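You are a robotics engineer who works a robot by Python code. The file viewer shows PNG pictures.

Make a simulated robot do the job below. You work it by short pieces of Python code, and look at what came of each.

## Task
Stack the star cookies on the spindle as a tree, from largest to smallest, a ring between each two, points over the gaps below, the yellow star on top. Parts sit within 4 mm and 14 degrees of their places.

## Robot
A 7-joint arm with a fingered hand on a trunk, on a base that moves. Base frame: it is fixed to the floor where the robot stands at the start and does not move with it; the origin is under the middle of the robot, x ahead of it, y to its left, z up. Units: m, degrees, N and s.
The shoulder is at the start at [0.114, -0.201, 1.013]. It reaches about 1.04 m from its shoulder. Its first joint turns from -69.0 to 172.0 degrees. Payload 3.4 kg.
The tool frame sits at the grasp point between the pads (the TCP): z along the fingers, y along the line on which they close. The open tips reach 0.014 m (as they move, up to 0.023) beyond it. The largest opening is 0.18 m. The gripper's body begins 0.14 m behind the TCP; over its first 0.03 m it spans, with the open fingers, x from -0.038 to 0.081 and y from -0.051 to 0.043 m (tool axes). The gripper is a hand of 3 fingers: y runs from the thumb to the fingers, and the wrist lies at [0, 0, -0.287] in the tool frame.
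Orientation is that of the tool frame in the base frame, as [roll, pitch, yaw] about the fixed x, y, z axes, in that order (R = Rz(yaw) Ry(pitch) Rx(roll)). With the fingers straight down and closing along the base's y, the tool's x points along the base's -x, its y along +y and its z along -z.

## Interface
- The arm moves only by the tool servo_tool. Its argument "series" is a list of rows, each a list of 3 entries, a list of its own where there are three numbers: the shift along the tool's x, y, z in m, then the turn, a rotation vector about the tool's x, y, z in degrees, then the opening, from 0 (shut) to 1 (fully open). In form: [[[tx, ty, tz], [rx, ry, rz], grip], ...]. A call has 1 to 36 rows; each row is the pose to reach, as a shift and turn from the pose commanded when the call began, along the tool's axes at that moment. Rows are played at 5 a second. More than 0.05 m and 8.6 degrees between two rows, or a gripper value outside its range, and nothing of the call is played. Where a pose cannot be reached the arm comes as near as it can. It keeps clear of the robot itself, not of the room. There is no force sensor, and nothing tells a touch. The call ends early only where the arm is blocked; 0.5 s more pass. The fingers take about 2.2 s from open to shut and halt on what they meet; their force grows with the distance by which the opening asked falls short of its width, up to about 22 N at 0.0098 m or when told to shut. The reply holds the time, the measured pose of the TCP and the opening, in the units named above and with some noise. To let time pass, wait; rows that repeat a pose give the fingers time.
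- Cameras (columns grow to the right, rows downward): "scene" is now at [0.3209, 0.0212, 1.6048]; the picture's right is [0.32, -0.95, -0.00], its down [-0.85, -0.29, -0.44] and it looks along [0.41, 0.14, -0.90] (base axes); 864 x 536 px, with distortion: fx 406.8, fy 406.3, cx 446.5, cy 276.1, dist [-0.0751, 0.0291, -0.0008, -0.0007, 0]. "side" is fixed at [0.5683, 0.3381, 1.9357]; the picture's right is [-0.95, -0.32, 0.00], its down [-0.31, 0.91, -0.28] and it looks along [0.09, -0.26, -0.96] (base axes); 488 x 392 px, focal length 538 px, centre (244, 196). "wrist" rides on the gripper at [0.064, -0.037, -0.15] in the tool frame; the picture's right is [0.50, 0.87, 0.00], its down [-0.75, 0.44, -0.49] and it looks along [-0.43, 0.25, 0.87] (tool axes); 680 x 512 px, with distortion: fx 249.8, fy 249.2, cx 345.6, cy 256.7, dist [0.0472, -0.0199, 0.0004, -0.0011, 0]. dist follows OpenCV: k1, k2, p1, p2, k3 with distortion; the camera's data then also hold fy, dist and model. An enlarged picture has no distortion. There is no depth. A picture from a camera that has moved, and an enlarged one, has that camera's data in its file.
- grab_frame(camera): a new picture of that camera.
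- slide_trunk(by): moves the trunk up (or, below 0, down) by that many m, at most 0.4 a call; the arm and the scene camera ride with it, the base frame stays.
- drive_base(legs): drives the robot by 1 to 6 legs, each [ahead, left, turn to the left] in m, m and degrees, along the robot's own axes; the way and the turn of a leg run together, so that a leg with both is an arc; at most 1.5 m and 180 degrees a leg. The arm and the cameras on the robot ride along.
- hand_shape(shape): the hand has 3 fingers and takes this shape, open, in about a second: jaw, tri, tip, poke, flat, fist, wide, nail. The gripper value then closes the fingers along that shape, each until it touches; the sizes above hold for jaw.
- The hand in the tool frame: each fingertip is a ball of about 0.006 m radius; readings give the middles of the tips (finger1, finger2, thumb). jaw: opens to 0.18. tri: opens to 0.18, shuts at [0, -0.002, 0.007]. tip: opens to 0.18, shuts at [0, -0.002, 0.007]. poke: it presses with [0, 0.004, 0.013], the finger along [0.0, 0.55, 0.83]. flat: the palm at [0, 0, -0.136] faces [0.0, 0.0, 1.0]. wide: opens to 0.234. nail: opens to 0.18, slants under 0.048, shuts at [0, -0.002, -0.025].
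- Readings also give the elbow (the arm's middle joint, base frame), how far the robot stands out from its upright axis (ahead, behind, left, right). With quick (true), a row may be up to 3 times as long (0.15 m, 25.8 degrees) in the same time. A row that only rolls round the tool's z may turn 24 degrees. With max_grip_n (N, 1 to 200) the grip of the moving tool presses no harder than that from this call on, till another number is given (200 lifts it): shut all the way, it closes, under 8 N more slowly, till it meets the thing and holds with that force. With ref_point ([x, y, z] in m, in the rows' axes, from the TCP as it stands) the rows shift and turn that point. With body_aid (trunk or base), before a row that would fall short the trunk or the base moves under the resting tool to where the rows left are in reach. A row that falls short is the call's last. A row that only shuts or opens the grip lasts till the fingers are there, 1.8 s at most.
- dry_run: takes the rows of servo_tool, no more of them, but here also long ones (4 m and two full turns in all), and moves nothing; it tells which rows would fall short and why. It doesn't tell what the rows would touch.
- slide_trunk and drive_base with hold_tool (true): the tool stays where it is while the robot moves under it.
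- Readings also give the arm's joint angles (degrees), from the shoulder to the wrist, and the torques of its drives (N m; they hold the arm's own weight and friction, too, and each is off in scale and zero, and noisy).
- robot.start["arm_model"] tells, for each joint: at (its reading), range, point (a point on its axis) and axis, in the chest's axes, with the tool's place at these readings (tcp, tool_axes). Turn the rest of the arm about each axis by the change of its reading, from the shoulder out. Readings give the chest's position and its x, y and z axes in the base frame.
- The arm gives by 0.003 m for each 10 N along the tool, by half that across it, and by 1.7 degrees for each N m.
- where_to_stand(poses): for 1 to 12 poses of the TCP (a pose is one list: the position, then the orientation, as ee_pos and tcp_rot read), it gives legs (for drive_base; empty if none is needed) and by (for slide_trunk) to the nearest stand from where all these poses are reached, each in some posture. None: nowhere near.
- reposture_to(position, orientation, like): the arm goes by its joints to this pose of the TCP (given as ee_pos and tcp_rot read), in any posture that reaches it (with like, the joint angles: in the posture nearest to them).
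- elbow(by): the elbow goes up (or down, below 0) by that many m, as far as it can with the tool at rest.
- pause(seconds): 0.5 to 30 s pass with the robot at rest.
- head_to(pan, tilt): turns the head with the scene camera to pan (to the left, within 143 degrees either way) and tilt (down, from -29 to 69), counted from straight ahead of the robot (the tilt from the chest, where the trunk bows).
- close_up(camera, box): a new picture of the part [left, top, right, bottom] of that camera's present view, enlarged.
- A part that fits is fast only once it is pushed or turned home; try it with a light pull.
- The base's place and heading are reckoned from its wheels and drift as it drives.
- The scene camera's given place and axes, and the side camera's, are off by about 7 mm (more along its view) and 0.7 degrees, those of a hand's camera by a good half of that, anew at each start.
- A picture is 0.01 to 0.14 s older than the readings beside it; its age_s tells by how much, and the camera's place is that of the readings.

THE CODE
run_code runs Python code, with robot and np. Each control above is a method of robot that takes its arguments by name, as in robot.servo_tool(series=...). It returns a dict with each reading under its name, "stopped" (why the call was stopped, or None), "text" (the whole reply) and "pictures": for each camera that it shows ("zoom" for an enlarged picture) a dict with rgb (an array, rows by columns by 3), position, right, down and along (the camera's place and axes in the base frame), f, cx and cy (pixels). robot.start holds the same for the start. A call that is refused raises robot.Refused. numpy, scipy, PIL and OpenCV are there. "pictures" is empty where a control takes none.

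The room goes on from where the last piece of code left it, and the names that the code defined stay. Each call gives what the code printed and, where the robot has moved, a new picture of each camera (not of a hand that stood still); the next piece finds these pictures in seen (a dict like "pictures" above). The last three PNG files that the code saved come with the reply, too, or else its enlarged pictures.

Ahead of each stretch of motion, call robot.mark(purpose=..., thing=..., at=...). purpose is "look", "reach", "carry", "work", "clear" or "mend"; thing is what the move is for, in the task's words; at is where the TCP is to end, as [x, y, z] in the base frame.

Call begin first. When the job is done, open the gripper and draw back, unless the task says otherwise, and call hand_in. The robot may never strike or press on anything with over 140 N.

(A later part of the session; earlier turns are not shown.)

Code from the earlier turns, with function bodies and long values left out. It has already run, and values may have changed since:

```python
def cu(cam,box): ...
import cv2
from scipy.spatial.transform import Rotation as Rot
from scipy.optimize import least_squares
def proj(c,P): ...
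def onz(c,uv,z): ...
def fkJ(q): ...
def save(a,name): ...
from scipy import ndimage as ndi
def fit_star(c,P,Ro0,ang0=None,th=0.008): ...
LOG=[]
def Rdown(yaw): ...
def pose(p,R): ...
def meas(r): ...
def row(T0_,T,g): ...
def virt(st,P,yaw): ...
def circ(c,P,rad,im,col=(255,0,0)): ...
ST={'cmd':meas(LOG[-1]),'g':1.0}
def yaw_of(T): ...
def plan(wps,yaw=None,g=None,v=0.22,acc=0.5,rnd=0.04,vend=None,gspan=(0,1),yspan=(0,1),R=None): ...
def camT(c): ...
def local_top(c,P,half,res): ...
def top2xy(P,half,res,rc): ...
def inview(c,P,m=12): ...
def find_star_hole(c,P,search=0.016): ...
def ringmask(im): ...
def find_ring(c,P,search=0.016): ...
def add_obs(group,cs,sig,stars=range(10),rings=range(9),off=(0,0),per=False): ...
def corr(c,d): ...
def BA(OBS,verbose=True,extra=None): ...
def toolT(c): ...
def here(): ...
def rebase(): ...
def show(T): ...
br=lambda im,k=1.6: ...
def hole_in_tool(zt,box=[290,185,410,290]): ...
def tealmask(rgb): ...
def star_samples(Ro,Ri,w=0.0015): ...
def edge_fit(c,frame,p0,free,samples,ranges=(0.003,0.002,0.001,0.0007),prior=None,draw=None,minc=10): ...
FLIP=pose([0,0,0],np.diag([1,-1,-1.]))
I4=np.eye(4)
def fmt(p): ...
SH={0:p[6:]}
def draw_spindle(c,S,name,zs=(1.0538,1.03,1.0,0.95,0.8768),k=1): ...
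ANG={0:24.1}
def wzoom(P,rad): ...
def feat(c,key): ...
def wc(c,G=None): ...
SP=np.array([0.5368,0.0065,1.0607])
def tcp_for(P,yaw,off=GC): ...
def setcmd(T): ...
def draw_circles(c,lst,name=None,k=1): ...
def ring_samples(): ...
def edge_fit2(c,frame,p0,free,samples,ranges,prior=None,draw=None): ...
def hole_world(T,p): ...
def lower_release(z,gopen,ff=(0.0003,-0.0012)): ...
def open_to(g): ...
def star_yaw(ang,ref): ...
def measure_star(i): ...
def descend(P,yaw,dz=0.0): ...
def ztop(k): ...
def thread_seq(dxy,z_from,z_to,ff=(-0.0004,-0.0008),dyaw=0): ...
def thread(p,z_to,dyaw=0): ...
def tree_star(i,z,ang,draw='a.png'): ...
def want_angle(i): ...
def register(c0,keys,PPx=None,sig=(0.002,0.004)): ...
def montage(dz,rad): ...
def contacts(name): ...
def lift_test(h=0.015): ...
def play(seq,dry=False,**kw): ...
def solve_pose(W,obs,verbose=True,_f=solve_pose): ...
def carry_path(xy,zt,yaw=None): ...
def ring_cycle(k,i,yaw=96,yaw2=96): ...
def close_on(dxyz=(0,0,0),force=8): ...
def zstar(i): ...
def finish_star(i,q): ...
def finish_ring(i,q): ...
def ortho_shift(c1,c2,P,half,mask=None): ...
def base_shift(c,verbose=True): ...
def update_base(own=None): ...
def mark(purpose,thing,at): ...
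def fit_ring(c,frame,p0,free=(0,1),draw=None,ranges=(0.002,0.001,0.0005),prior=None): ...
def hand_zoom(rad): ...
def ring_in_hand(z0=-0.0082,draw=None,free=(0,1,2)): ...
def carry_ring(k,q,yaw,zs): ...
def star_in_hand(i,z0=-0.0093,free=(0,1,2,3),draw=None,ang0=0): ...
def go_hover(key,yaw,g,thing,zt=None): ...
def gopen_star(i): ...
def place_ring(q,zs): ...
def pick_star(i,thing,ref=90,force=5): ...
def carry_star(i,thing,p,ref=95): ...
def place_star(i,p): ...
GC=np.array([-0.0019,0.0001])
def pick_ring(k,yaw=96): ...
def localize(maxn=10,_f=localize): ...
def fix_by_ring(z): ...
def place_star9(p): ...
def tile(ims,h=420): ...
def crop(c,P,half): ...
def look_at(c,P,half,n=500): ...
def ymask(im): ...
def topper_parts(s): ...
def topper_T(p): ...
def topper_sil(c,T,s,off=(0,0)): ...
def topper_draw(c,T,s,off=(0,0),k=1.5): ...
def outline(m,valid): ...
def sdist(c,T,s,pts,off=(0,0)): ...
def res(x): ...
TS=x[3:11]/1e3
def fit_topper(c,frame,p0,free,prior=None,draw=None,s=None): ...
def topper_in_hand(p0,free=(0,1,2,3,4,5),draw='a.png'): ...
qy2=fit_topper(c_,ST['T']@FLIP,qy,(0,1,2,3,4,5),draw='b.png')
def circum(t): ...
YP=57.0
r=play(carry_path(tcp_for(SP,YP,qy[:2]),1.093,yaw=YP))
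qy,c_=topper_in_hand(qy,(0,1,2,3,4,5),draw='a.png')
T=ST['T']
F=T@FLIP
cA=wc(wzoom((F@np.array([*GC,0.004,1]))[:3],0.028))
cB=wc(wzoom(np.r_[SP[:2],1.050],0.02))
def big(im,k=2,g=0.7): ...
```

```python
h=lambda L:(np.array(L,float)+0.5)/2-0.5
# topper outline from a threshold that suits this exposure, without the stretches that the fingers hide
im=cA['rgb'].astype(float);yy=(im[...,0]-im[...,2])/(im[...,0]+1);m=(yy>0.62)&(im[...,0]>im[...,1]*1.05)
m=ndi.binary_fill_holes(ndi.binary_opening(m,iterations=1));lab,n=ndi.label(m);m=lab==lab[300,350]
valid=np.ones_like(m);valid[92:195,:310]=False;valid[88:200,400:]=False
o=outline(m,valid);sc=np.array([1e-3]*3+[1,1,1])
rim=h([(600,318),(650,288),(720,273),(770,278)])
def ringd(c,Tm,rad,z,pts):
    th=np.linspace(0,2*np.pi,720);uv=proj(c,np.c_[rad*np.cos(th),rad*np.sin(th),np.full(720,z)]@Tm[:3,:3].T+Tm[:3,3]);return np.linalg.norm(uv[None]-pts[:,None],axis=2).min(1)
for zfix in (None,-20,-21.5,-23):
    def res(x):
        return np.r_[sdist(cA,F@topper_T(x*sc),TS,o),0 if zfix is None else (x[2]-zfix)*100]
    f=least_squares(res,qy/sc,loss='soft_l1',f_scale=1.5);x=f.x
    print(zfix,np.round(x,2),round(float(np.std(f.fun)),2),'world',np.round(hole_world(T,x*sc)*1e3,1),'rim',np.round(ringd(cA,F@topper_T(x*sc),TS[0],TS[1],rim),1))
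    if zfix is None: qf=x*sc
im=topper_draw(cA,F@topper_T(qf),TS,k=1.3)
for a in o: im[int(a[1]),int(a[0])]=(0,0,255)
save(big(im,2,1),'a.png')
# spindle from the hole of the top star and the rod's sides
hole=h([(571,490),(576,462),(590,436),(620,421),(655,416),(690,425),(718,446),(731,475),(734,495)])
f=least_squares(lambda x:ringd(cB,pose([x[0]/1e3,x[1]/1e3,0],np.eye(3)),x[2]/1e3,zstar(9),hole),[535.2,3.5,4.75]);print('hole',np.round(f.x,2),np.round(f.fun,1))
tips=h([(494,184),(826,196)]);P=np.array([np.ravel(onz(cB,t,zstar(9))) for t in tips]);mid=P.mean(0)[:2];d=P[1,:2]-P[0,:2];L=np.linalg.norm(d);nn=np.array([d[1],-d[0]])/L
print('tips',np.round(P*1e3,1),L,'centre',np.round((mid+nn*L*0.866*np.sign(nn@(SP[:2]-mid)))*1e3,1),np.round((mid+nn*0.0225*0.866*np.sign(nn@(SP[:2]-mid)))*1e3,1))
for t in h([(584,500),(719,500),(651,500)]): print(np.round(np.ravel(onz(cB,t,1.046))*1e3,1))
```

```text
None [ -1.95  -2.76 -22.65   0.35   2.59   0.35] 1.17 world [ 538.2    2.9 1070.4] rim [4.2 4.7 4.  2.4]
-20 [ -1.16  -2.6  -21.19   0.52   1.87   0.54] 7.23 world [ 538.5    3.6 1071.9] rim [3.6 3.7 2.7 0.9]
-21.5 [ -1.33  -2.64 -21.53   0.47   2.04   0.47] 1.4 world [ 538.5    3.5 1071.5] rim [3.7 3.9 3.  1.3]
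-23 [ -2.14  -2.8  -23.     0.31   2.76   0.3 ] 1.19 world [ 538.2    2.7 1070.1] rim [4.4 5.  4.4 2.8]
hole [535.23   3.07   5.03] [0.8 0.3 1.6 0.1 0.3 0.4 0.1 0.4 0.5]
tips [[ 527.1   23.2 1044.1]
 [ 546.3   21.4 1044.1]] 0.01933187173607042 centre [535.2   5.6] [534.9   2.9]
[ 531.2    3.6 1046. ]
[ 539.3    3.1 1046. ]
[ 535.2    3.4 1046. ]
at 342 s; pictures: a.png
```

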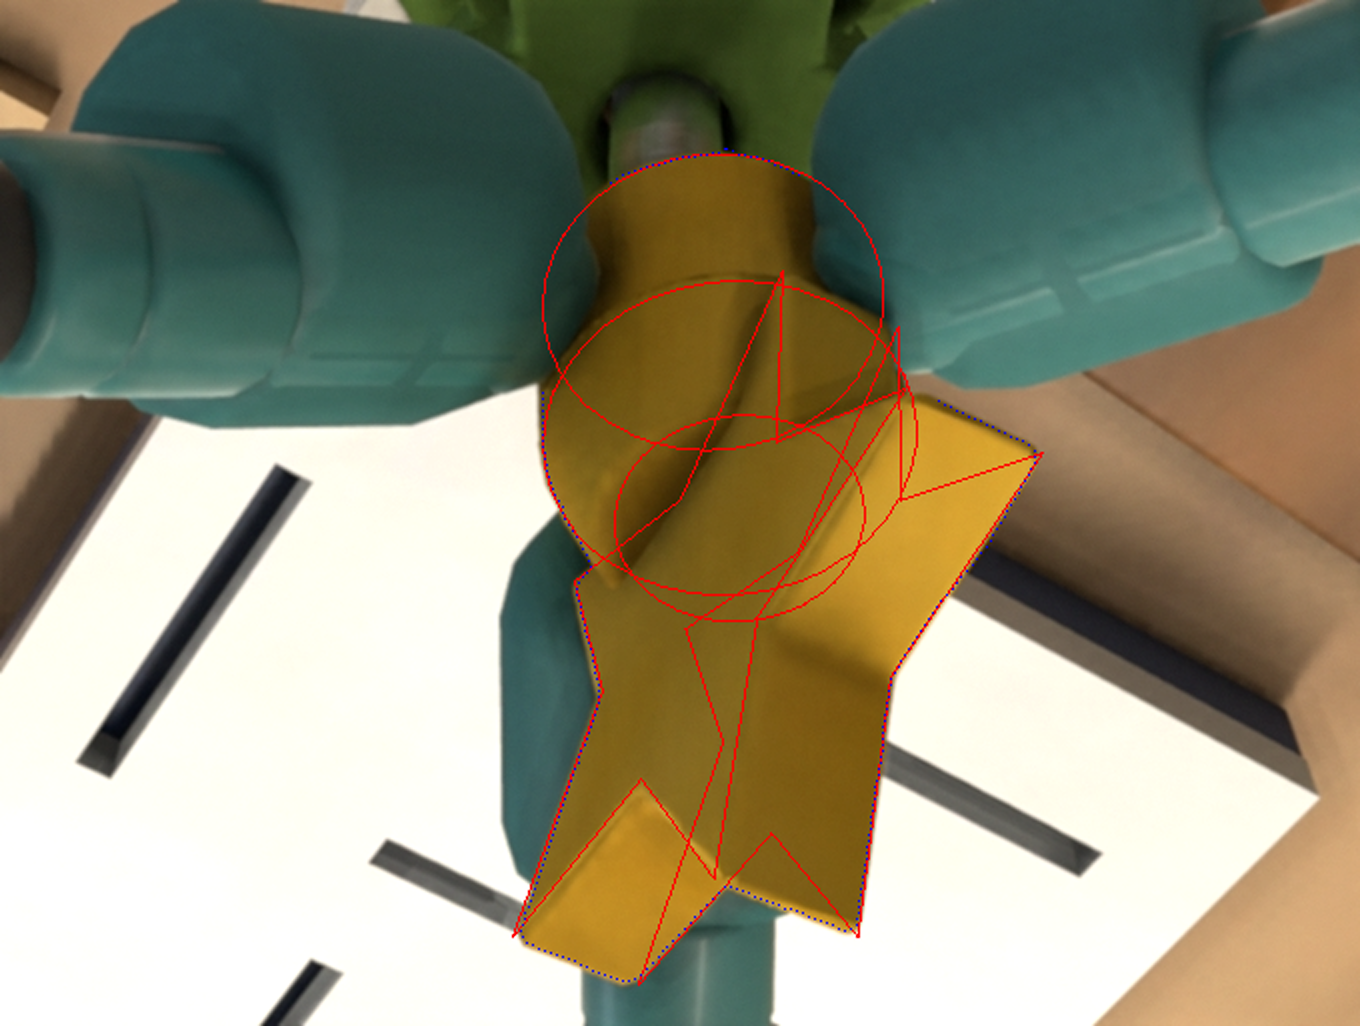

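```python
setcmd(ST['T']);c0=ST['cmd'].copy();dxy=np.array([-0.0032,0.0003]);DZ=-0.0265
prof=[(0.3,0.0006),(0.7,0.002),(1,0.004),(1,0.0065),(1,0.0095),(1,0.0125),(1,0.0158),(1,0.0192),(1,0.0222),(1,0.0245),(1,0.026),(1,-DZ)]
seq=[]
for f_,dz in prof:
    Tk=c0.copy();Tk[:3,3]+=[dxy[0]*f_,dxy[1]*f_,-dz];seq.append((Tk,0.0))
r=play(seq);print(r['fingertips'],circum(r['fingertips']));T=localize();F=T@FLIP
cA=wc(wzoom((F@np.array([*GC,0.002,1]))[:3],0.032))
def fit_t2(c,frame,p0,free=(0,1,2,3,4,5),draw='a.png'):
    im=c['rgb'].astype(float);yy=(im[...,0]-im[...,2])/(im[...,0]+1);m=(yy>0.64)&(im[...,0]>im[...,1]*1.05)
    m=ndi.binary_fill_holes(ndi.binary_opening(m,iterations=1));lab,n=ndi.label(m);sil=topper_sil(c,frame@topper_T(p0),TS)>0
    m=lab==np.bincount(lab[sil&(lab>0)]).argmax();o=outline(m,np.ones_like(m));p=np.array(p0,float);free=list(free)
    def res(x):
        q_=p.copy();q_[free]=x*sc[free];return sdist(c,frame@topper_T(q_),TS,o)
    for fs in (6,2,1):
        f=least_squares(res,p[free]/sc[free],loss='cauchy',f_scale=fs);p[free]=f.x*sc[free]
    im=topper_draw(c,frame@topper_T(p),TS,k=1.3)
    for a in o: im[int(a[1]),int(a[0])]=(0,0,255)
    save(big(im,2,1),draw);print('topper',np.round(p/sc,2),'inl',int((np.abs(f.fun)<2).sum()),len(o),'world',np.round((frame@np.r_[p[:3],1])[:3]*1e3,1));return p
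qs=fit_t2(cA,F,qf);update_base()
```

```text
t=344.8 n=12 pos=[0.5346, 0.0057, 1.0355] gap=0.0173 q=[85, 51, -79, 133, -89, 98, -41] tq=[16.54, 0.39, 7.28, 1.04, 0.26] elbow_z=1.2794 chest_z=1.3007  
[[0.0156, 0.0076, -0.0253], [-0.0141, 0.0079, -0.0268], [0.0002, -0.0116, -0.0262]] (array([0.7, 3.8]), np.float64(15.4))
   loc n=0 [0.5337 0.007  1.0678] yaw 57.1 tilt [0.13 0.07]
topper [ -1.2   -2.54 -22.31  -1.04   0.55  -0.58] inl 222 309 world [ 535.3    4.7 1045.5]
base: n 12 shift mm [-0.25 -2.12] turn 1.36
at 345 s; pictures: scene, wrist, side, a.png
```

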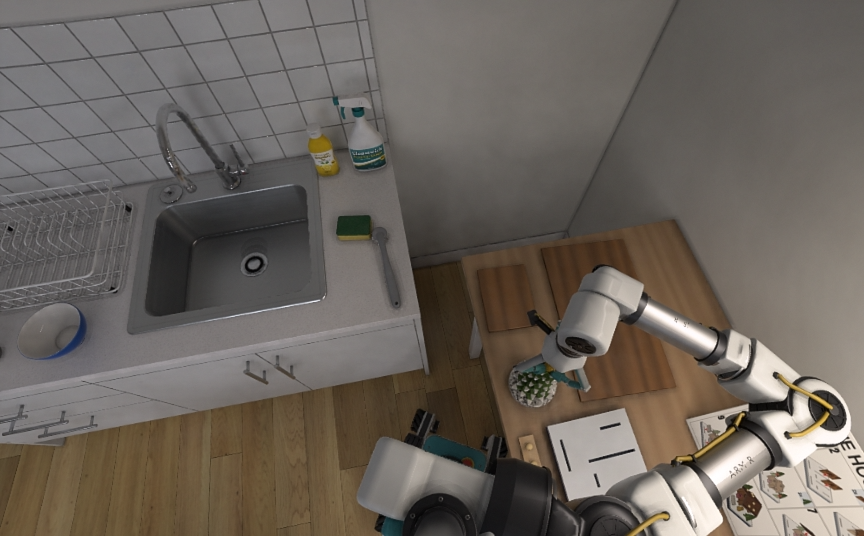

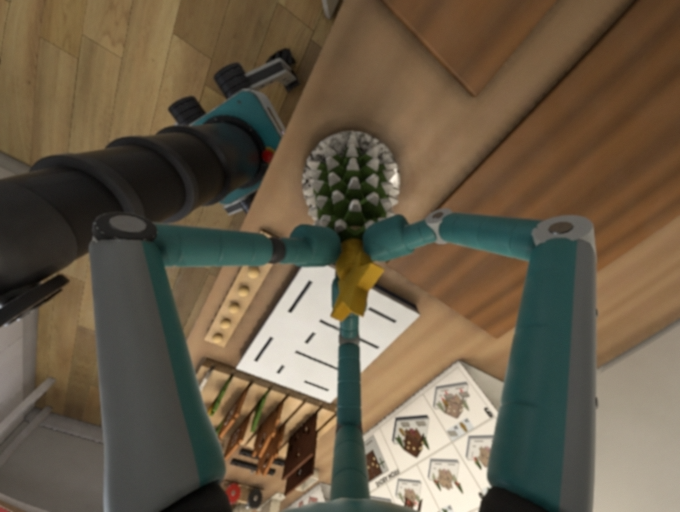

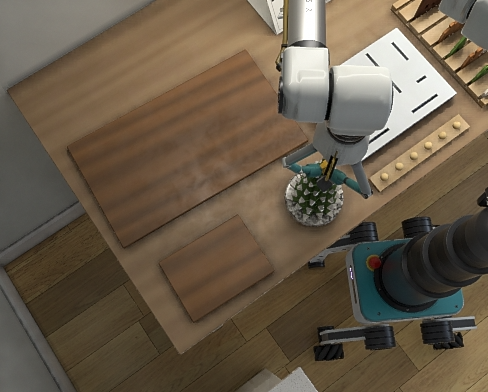

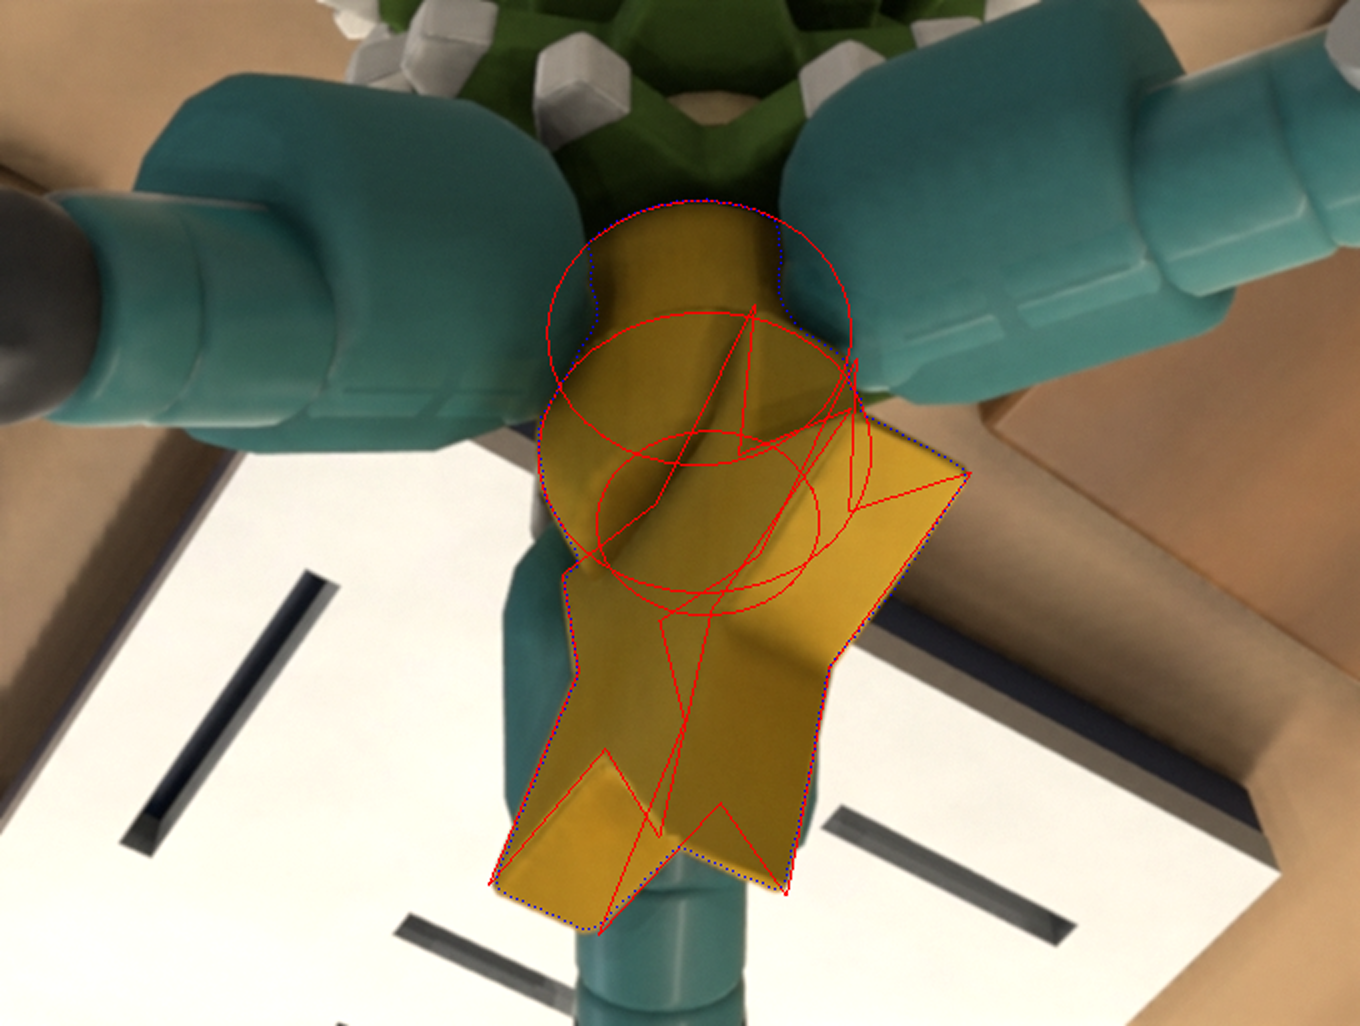

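```python
Tk=ST['cmd'].copy();Tk[2,3]-=0.0015
r=play([(Tk,0.0),(Tk,0.0),(Tk,0.245)]);print(r['fingertips']);T=localize();F=T@FLIP
cA=wc(wzoom((F@np.array([*GC,0.0,1]))[:3],0.038))
qs2=fit_t2(cA,F,qs);update_base()
q9=tree_star(9,zstar(9),ANG[9],draw='b.png')
```

```text
t=346.3 n=3 pos=[0.5323, 0.0058, 1.0335] gap=0.0436 q=[84, 51, -79, 133, -89, 98, -41] tq=[17.82, -0.26, 7.94, 0.83, 0.0] elbow_z=1.2784 chest_z=1.3007  
[[0.0254, 0.0136, -0.0247], [-0.0242, 0.0142, -0.0251], [-0.0006, -0.028, -0.0247]]
   loc n=0 [0.5325 0.0071 1.0654] yaw 57.1 tilt [0.15 0.19]
topper [ -1.05  -2.76 -21.96 -10.26   0.71  -0.91] inl 239 272 world [ 534.3    4.8 1043.4]
base: n 12 shift mm [-0.23 -2.14] turn 1.37
on tree: star 9 [ 535.35    1.87 1039.74  296.61] expected z 1044.1 58 107
at 346 s; pictures: scene, wrist, side, a.png, b.png
```

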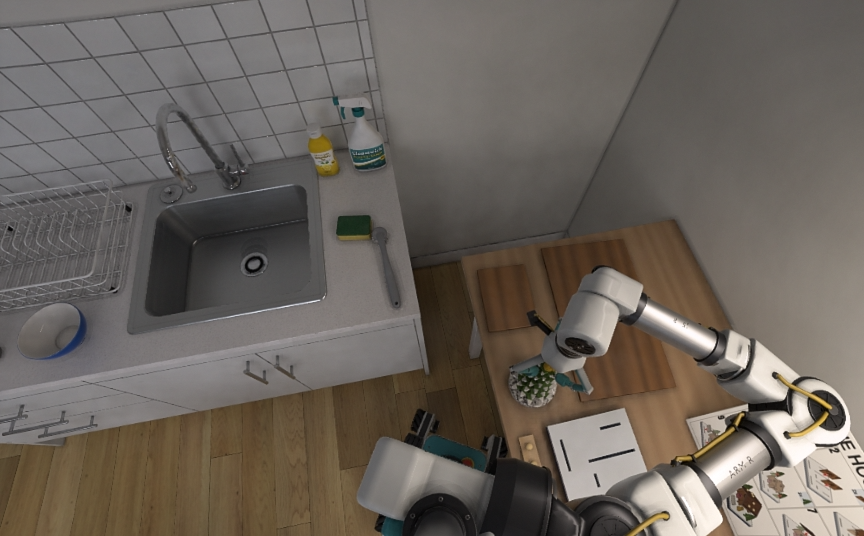

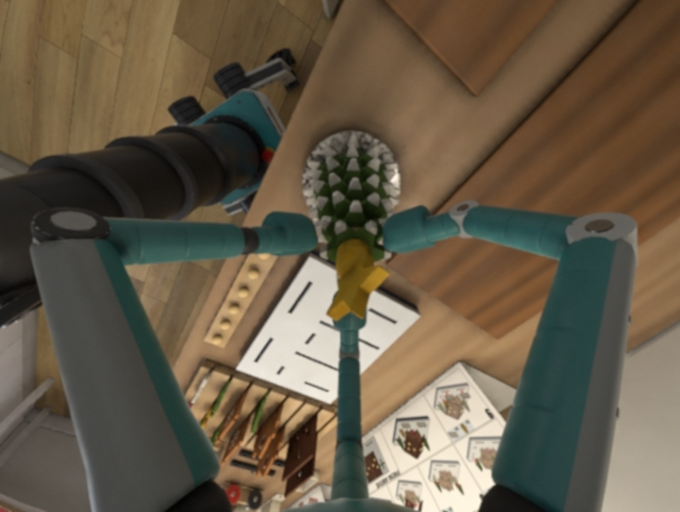

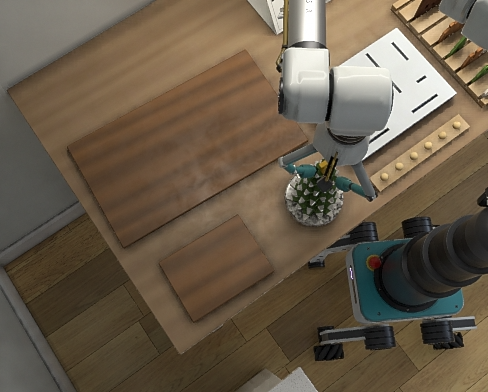

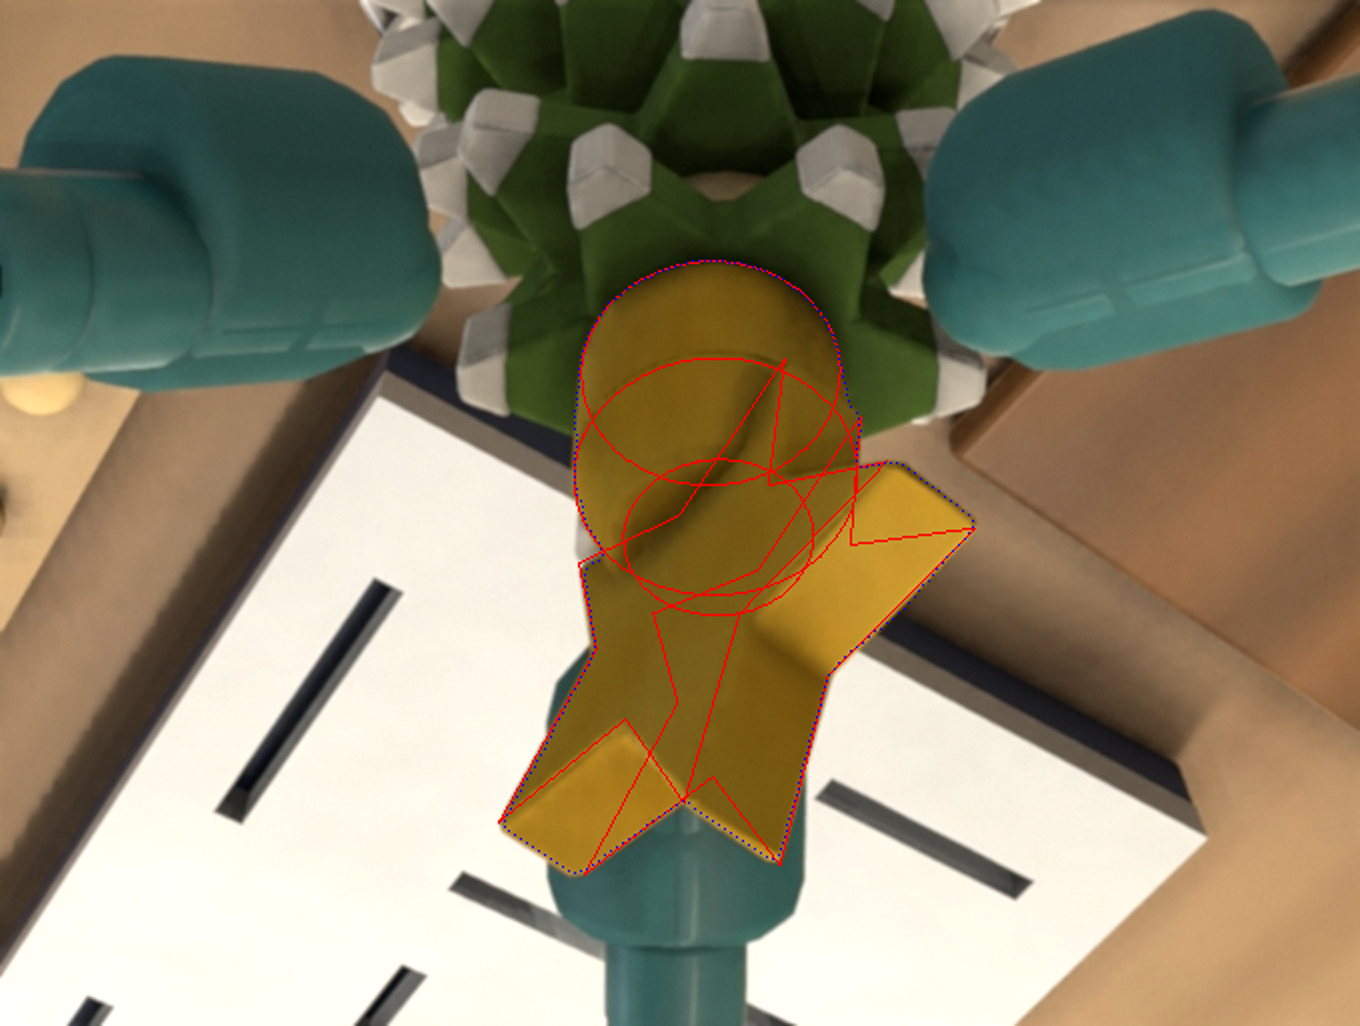

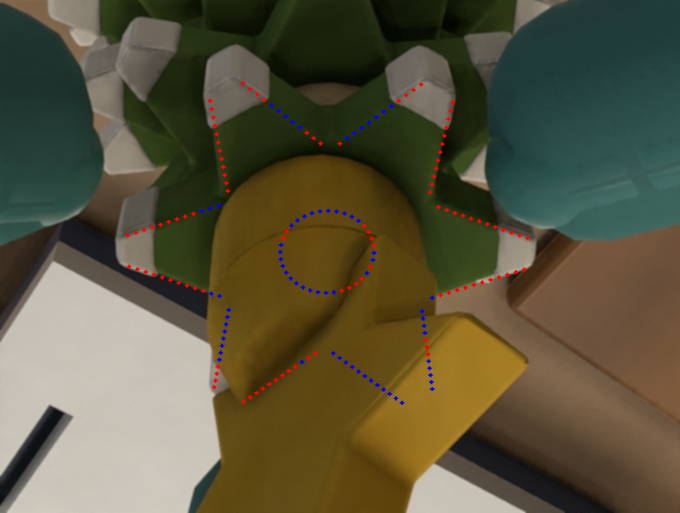

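```python
setcmd(ST['T']);c0=ST['cmd'][:3,3].copy();Pw=(F@np.r_[qs2[:3],1])[:3];yw=yaw_of(T)+qs2[3];xy=tcp_for(Pw,yw);print(c0,xy,yw)
END=np.array([0.655,0.10,1.19]);mark('clear','yellow star',END)
wps=[[*xy,c0[2]+0.008],[*xy,1.175],END]
# one path: centre and turn in the first 14 mm, open wide only once well above the star
fine=plan(wps,v=0.2,acc=0.12,rnd=[0.004,0.035]);seq=[];R0=ST['cmd'][:3,:3].copy();g0=ST['g']
for Tk,_ in fine:
    f_=np.clip((Tk[2,3]-c0[2])/0.014,0,1);Tk=Tk.copy();Tk[:3,:3]=Rot.from_euler('z',qs2[3]*f_,degrees=True).as_matrix()@R0
    away=np.linalg.norm(Tk[:2,3]-xy);L=np.linalg.norm(END[:2]-xy);g=g0+(0.257-g0)*f_ if away<0.02 else 0.257+(1-0.257)*min(1,(away-0.02)/(L-0.025))
    seq.append((Tk,float(g)))
for Tk,g in seq: print(np.round(Tk[:3,3],4),round(yaw_of(Tk),1),round(g,3))
print(play(seq,dry=True))
```

```text
[0.5325 0.0071 1.0654] [0.5352 0.0062] 46.843233114831
[0.5333 0.0068 1.068 ] 55.1 0.247
[0.535  0.0063 1.0747] 50.2 0.253
[0.5352 0.0062 1.0861] 46.7 0.257
[0.5352 0.0062 1.1017] 46.7 0.257
[0.5352 0.0062 1.1217] 46.7 0.257
[0.5354 0.0064 1.146 ] 46.7 0.257
[0.5453 0.0141 1.1707] 46.7 0.257
[0.5691 0.0327 1.1792] 46.7 0.392
[0.5915 0.0503 1.182 ] 46.7 0.558
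[0.6105 0.0652 1.1844] 46.7 0.699
[0.6262 0.0775 1.1864] 46.7 0.815
[0.6385 0.0871 1.1879] 46.7 0.907
[0.6474 0.094  1.189 ] 46.7 0.973
[0.6529 0.0983 1.1897] 46.7 1.0
[0.655 0.1   1.19 ] 46.7 1.0
every row is in reach
fingertips at the last pose, as now bent (base frame): [[0.683, 0.107, 1.184], [0.649, 0.071, 1.184], [0.635, 0.118, 1.184]]
at 346 s; pictures: scene, wrist, side
```

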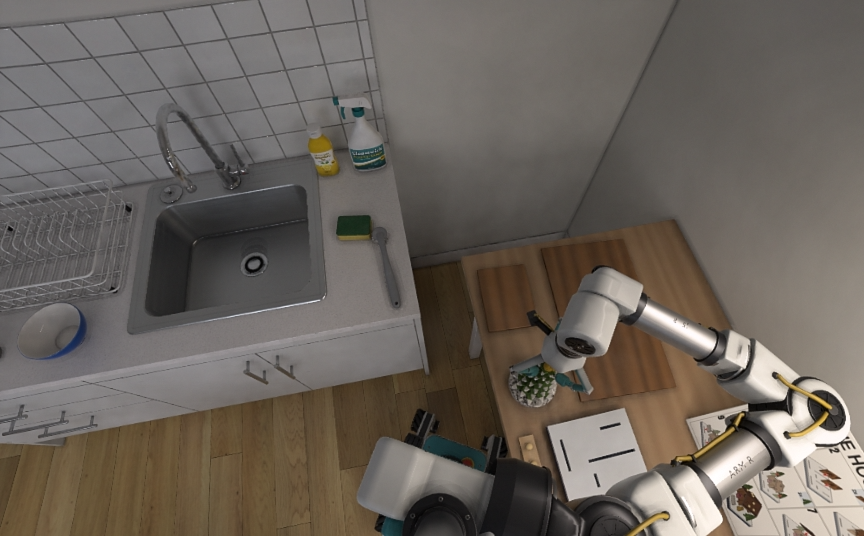

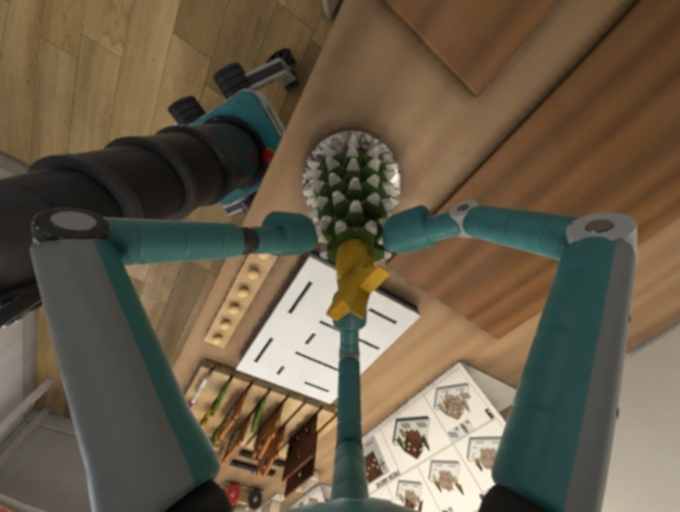

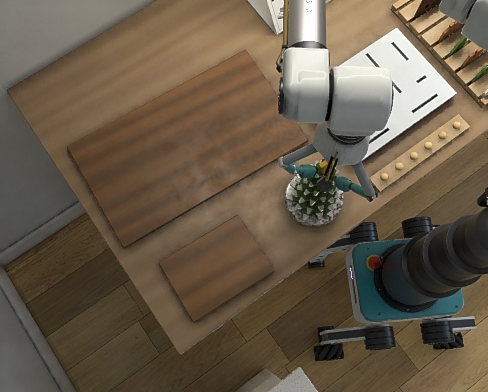

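```python
r=play(seq);T=localize();update_base()
Pc=np.r_[SP[:2],0.985]
W1=wc(wzoom(Pc,0.14));S1=cu('scene',[470,335,600,416]);D1=cu('side',[270,140,370,235])
save(big(look_at(W1,Pc,0.115,n=560)['rgb'],2,0.8),'a.png');save(tile([big(S1['rgb'],1,0.8),big(D1['rgb'],1,0.8)],620),'b.png')
```

```text
t=349.9 n=15 pos=[0.6552, 0.0981, 1.1582] gap=0.1633 q=[100, 39, -80, 101, -80, 104, -48] tq=[22.57, -1.05, 9.76, 0.75, -0.07] elbow_z=1.3557 chest_z=1.3009  
   loc n=0 [0.6555 0.0997 1.1904] yaw 46.8 tilt [-0.04 -0.13]
base: n 10 shift mm [-0.19 -2.12] turn 1.38
at 350 s; pictures: scene, wrist, side, a.png, b.png
```

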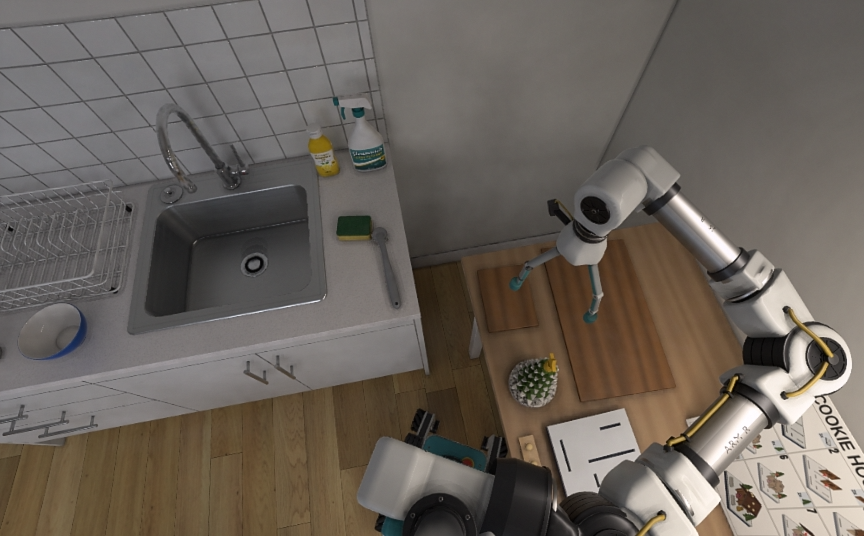

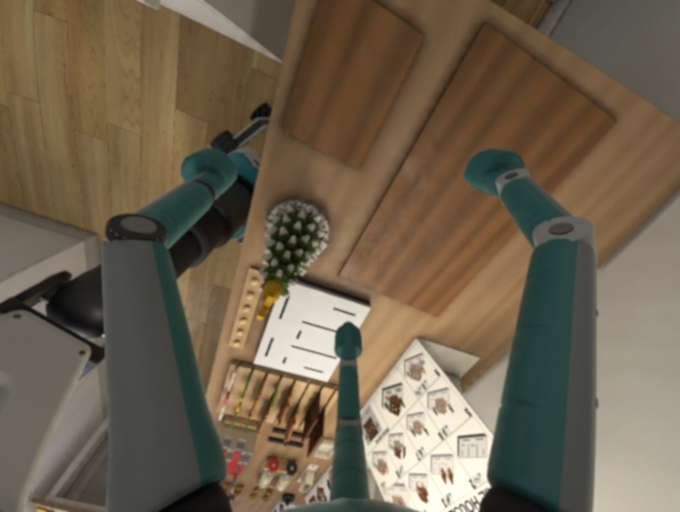

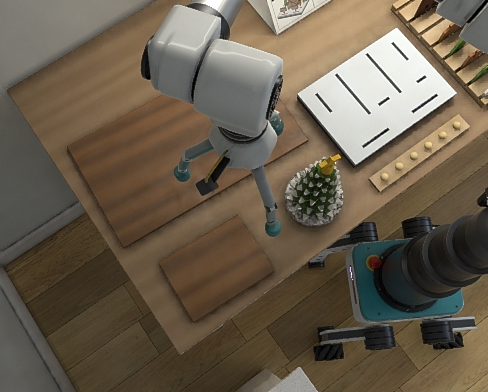

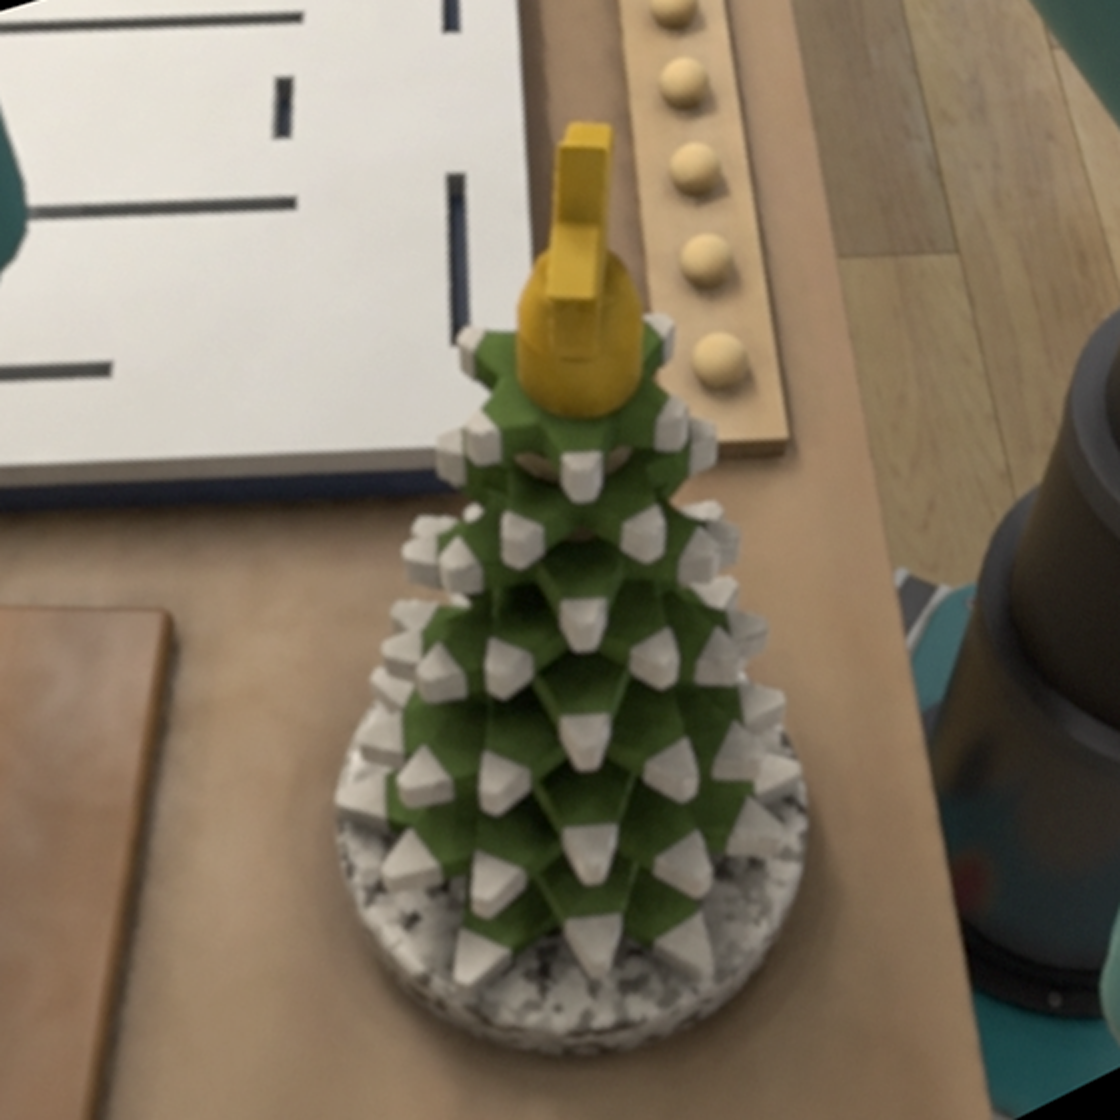

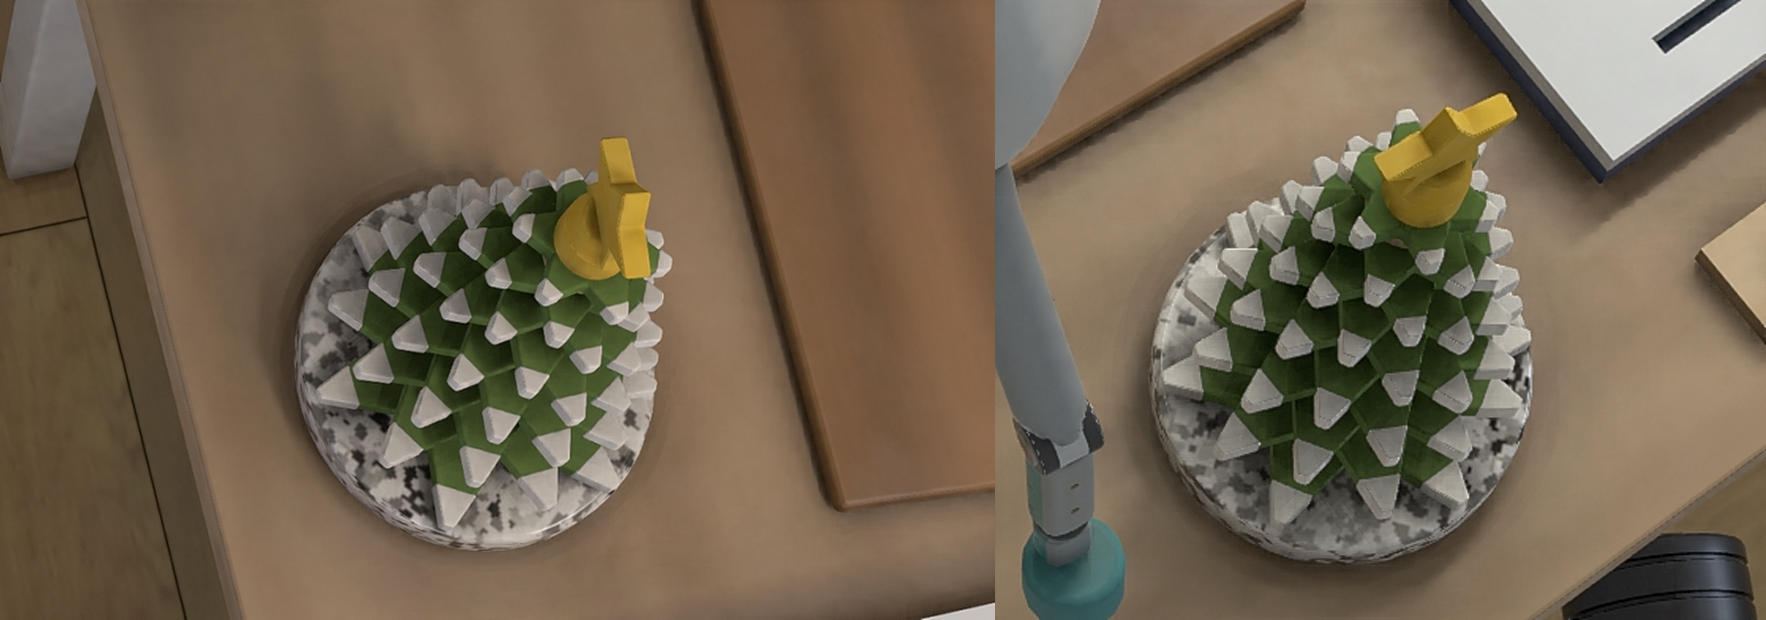

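```python
c=look_at(W1,Pc,0.115,n=1000);Sx=np.array([0.5352,0.0035])
pt=fit_t2(look_at(wc(wzoom(np.r_[Sx,1.07],0.04)),np.r_[Sx,1.07],0.04),I4,[*Sx,zstar(9),47,0,0],free=(0,1,3),draw='b.png')
im=big(c['rgb'],1,0.8).copy()
for i in range(10):
    a=np.radians(ANG[i]+60*np.arange(6));P=np.c_[pt[0]+SH[i][0]*np.cos(a),pt[1]+SH[i][0]*np.sin(a),np.full(6,zstar(i))]
    for uv,aa in zip(proj(c,P),a):
        if np.cos(aa-np.radians(55))>0.3: cv2.circle(im,(int(uv[0]),int(uv[1])),4,(255,0,0),-1,cv2.LINE_AA)
save(im,'a.png');print('steps deg',[round(float((ANG[i]-ANG[i-1])%60),1) for i in range(1,10)],'radii',[round(SH[i][0]*1e3,1) for i in range(10)])
```

```text
topper [ 532.97    4.89 1044.09   45.99    0.      0.  ] inl 198 240 world [ 533.     4.9 1044.1]
steps deg [32.0, 29.9, 29.2, 28.8, 29.4, 29.8, 29.7, 30.1, 30.4] radii [np.float64(59.2), np.float64(55.3), np.float64(51.4), np.float64(47.2), np.float64(43.3), np.float64(39.2), np.float64(35.4), np.float64(31.1), np.float64(27.2), np.float64(23.1)]
at 350 s; pictures: b.png, a.png
```

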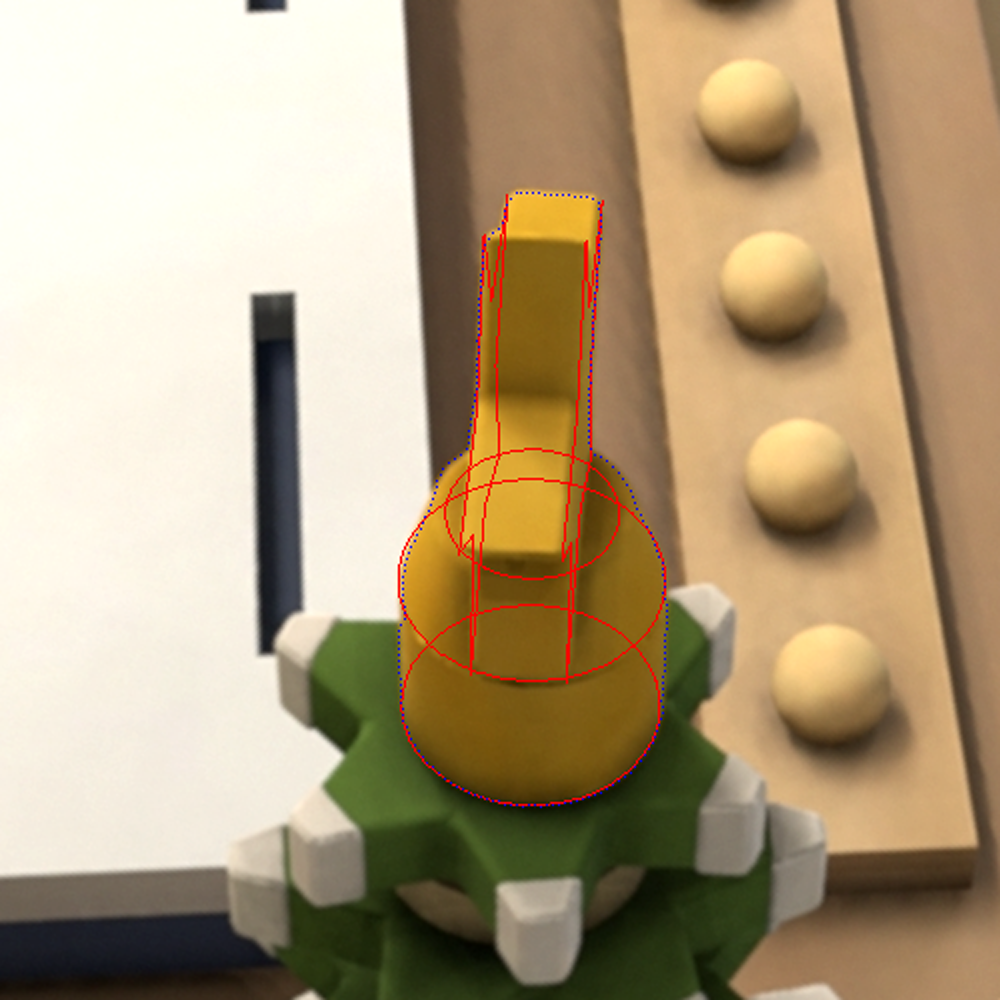

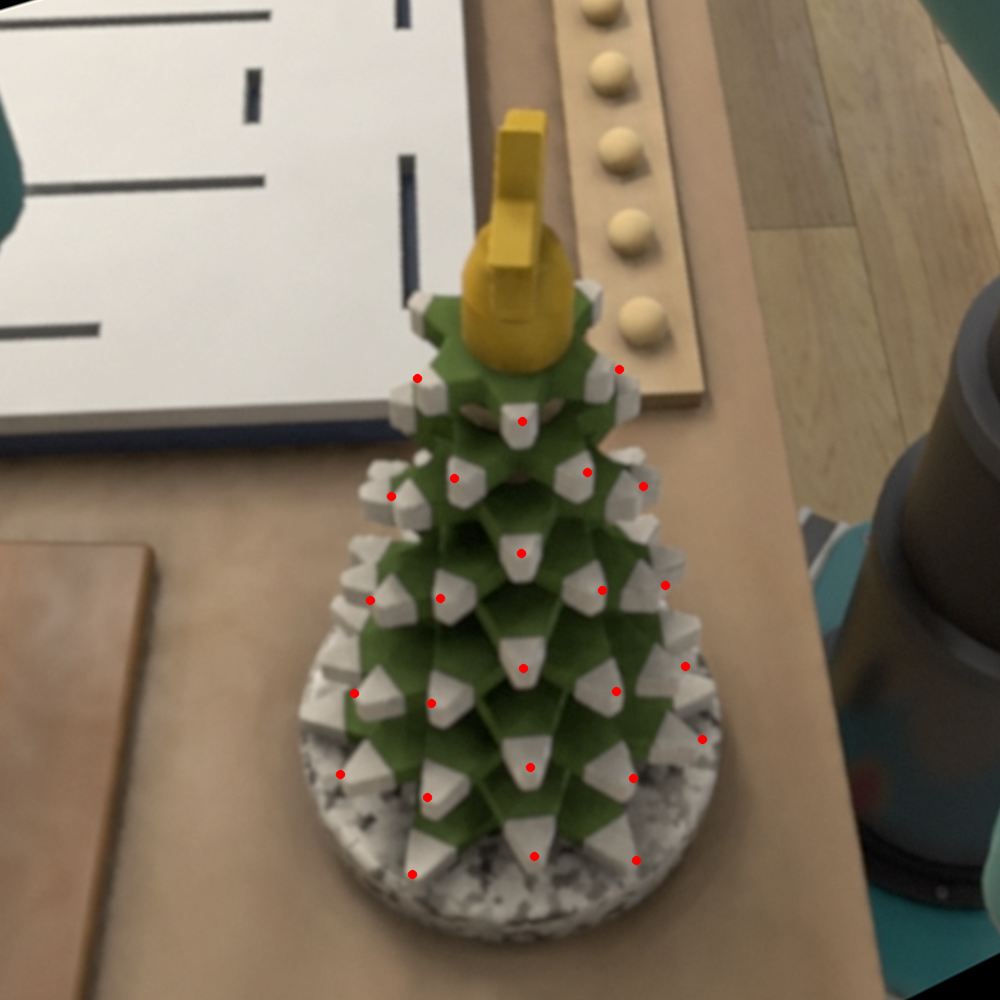

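Request:
hand_in()

```text
Handed in.
```

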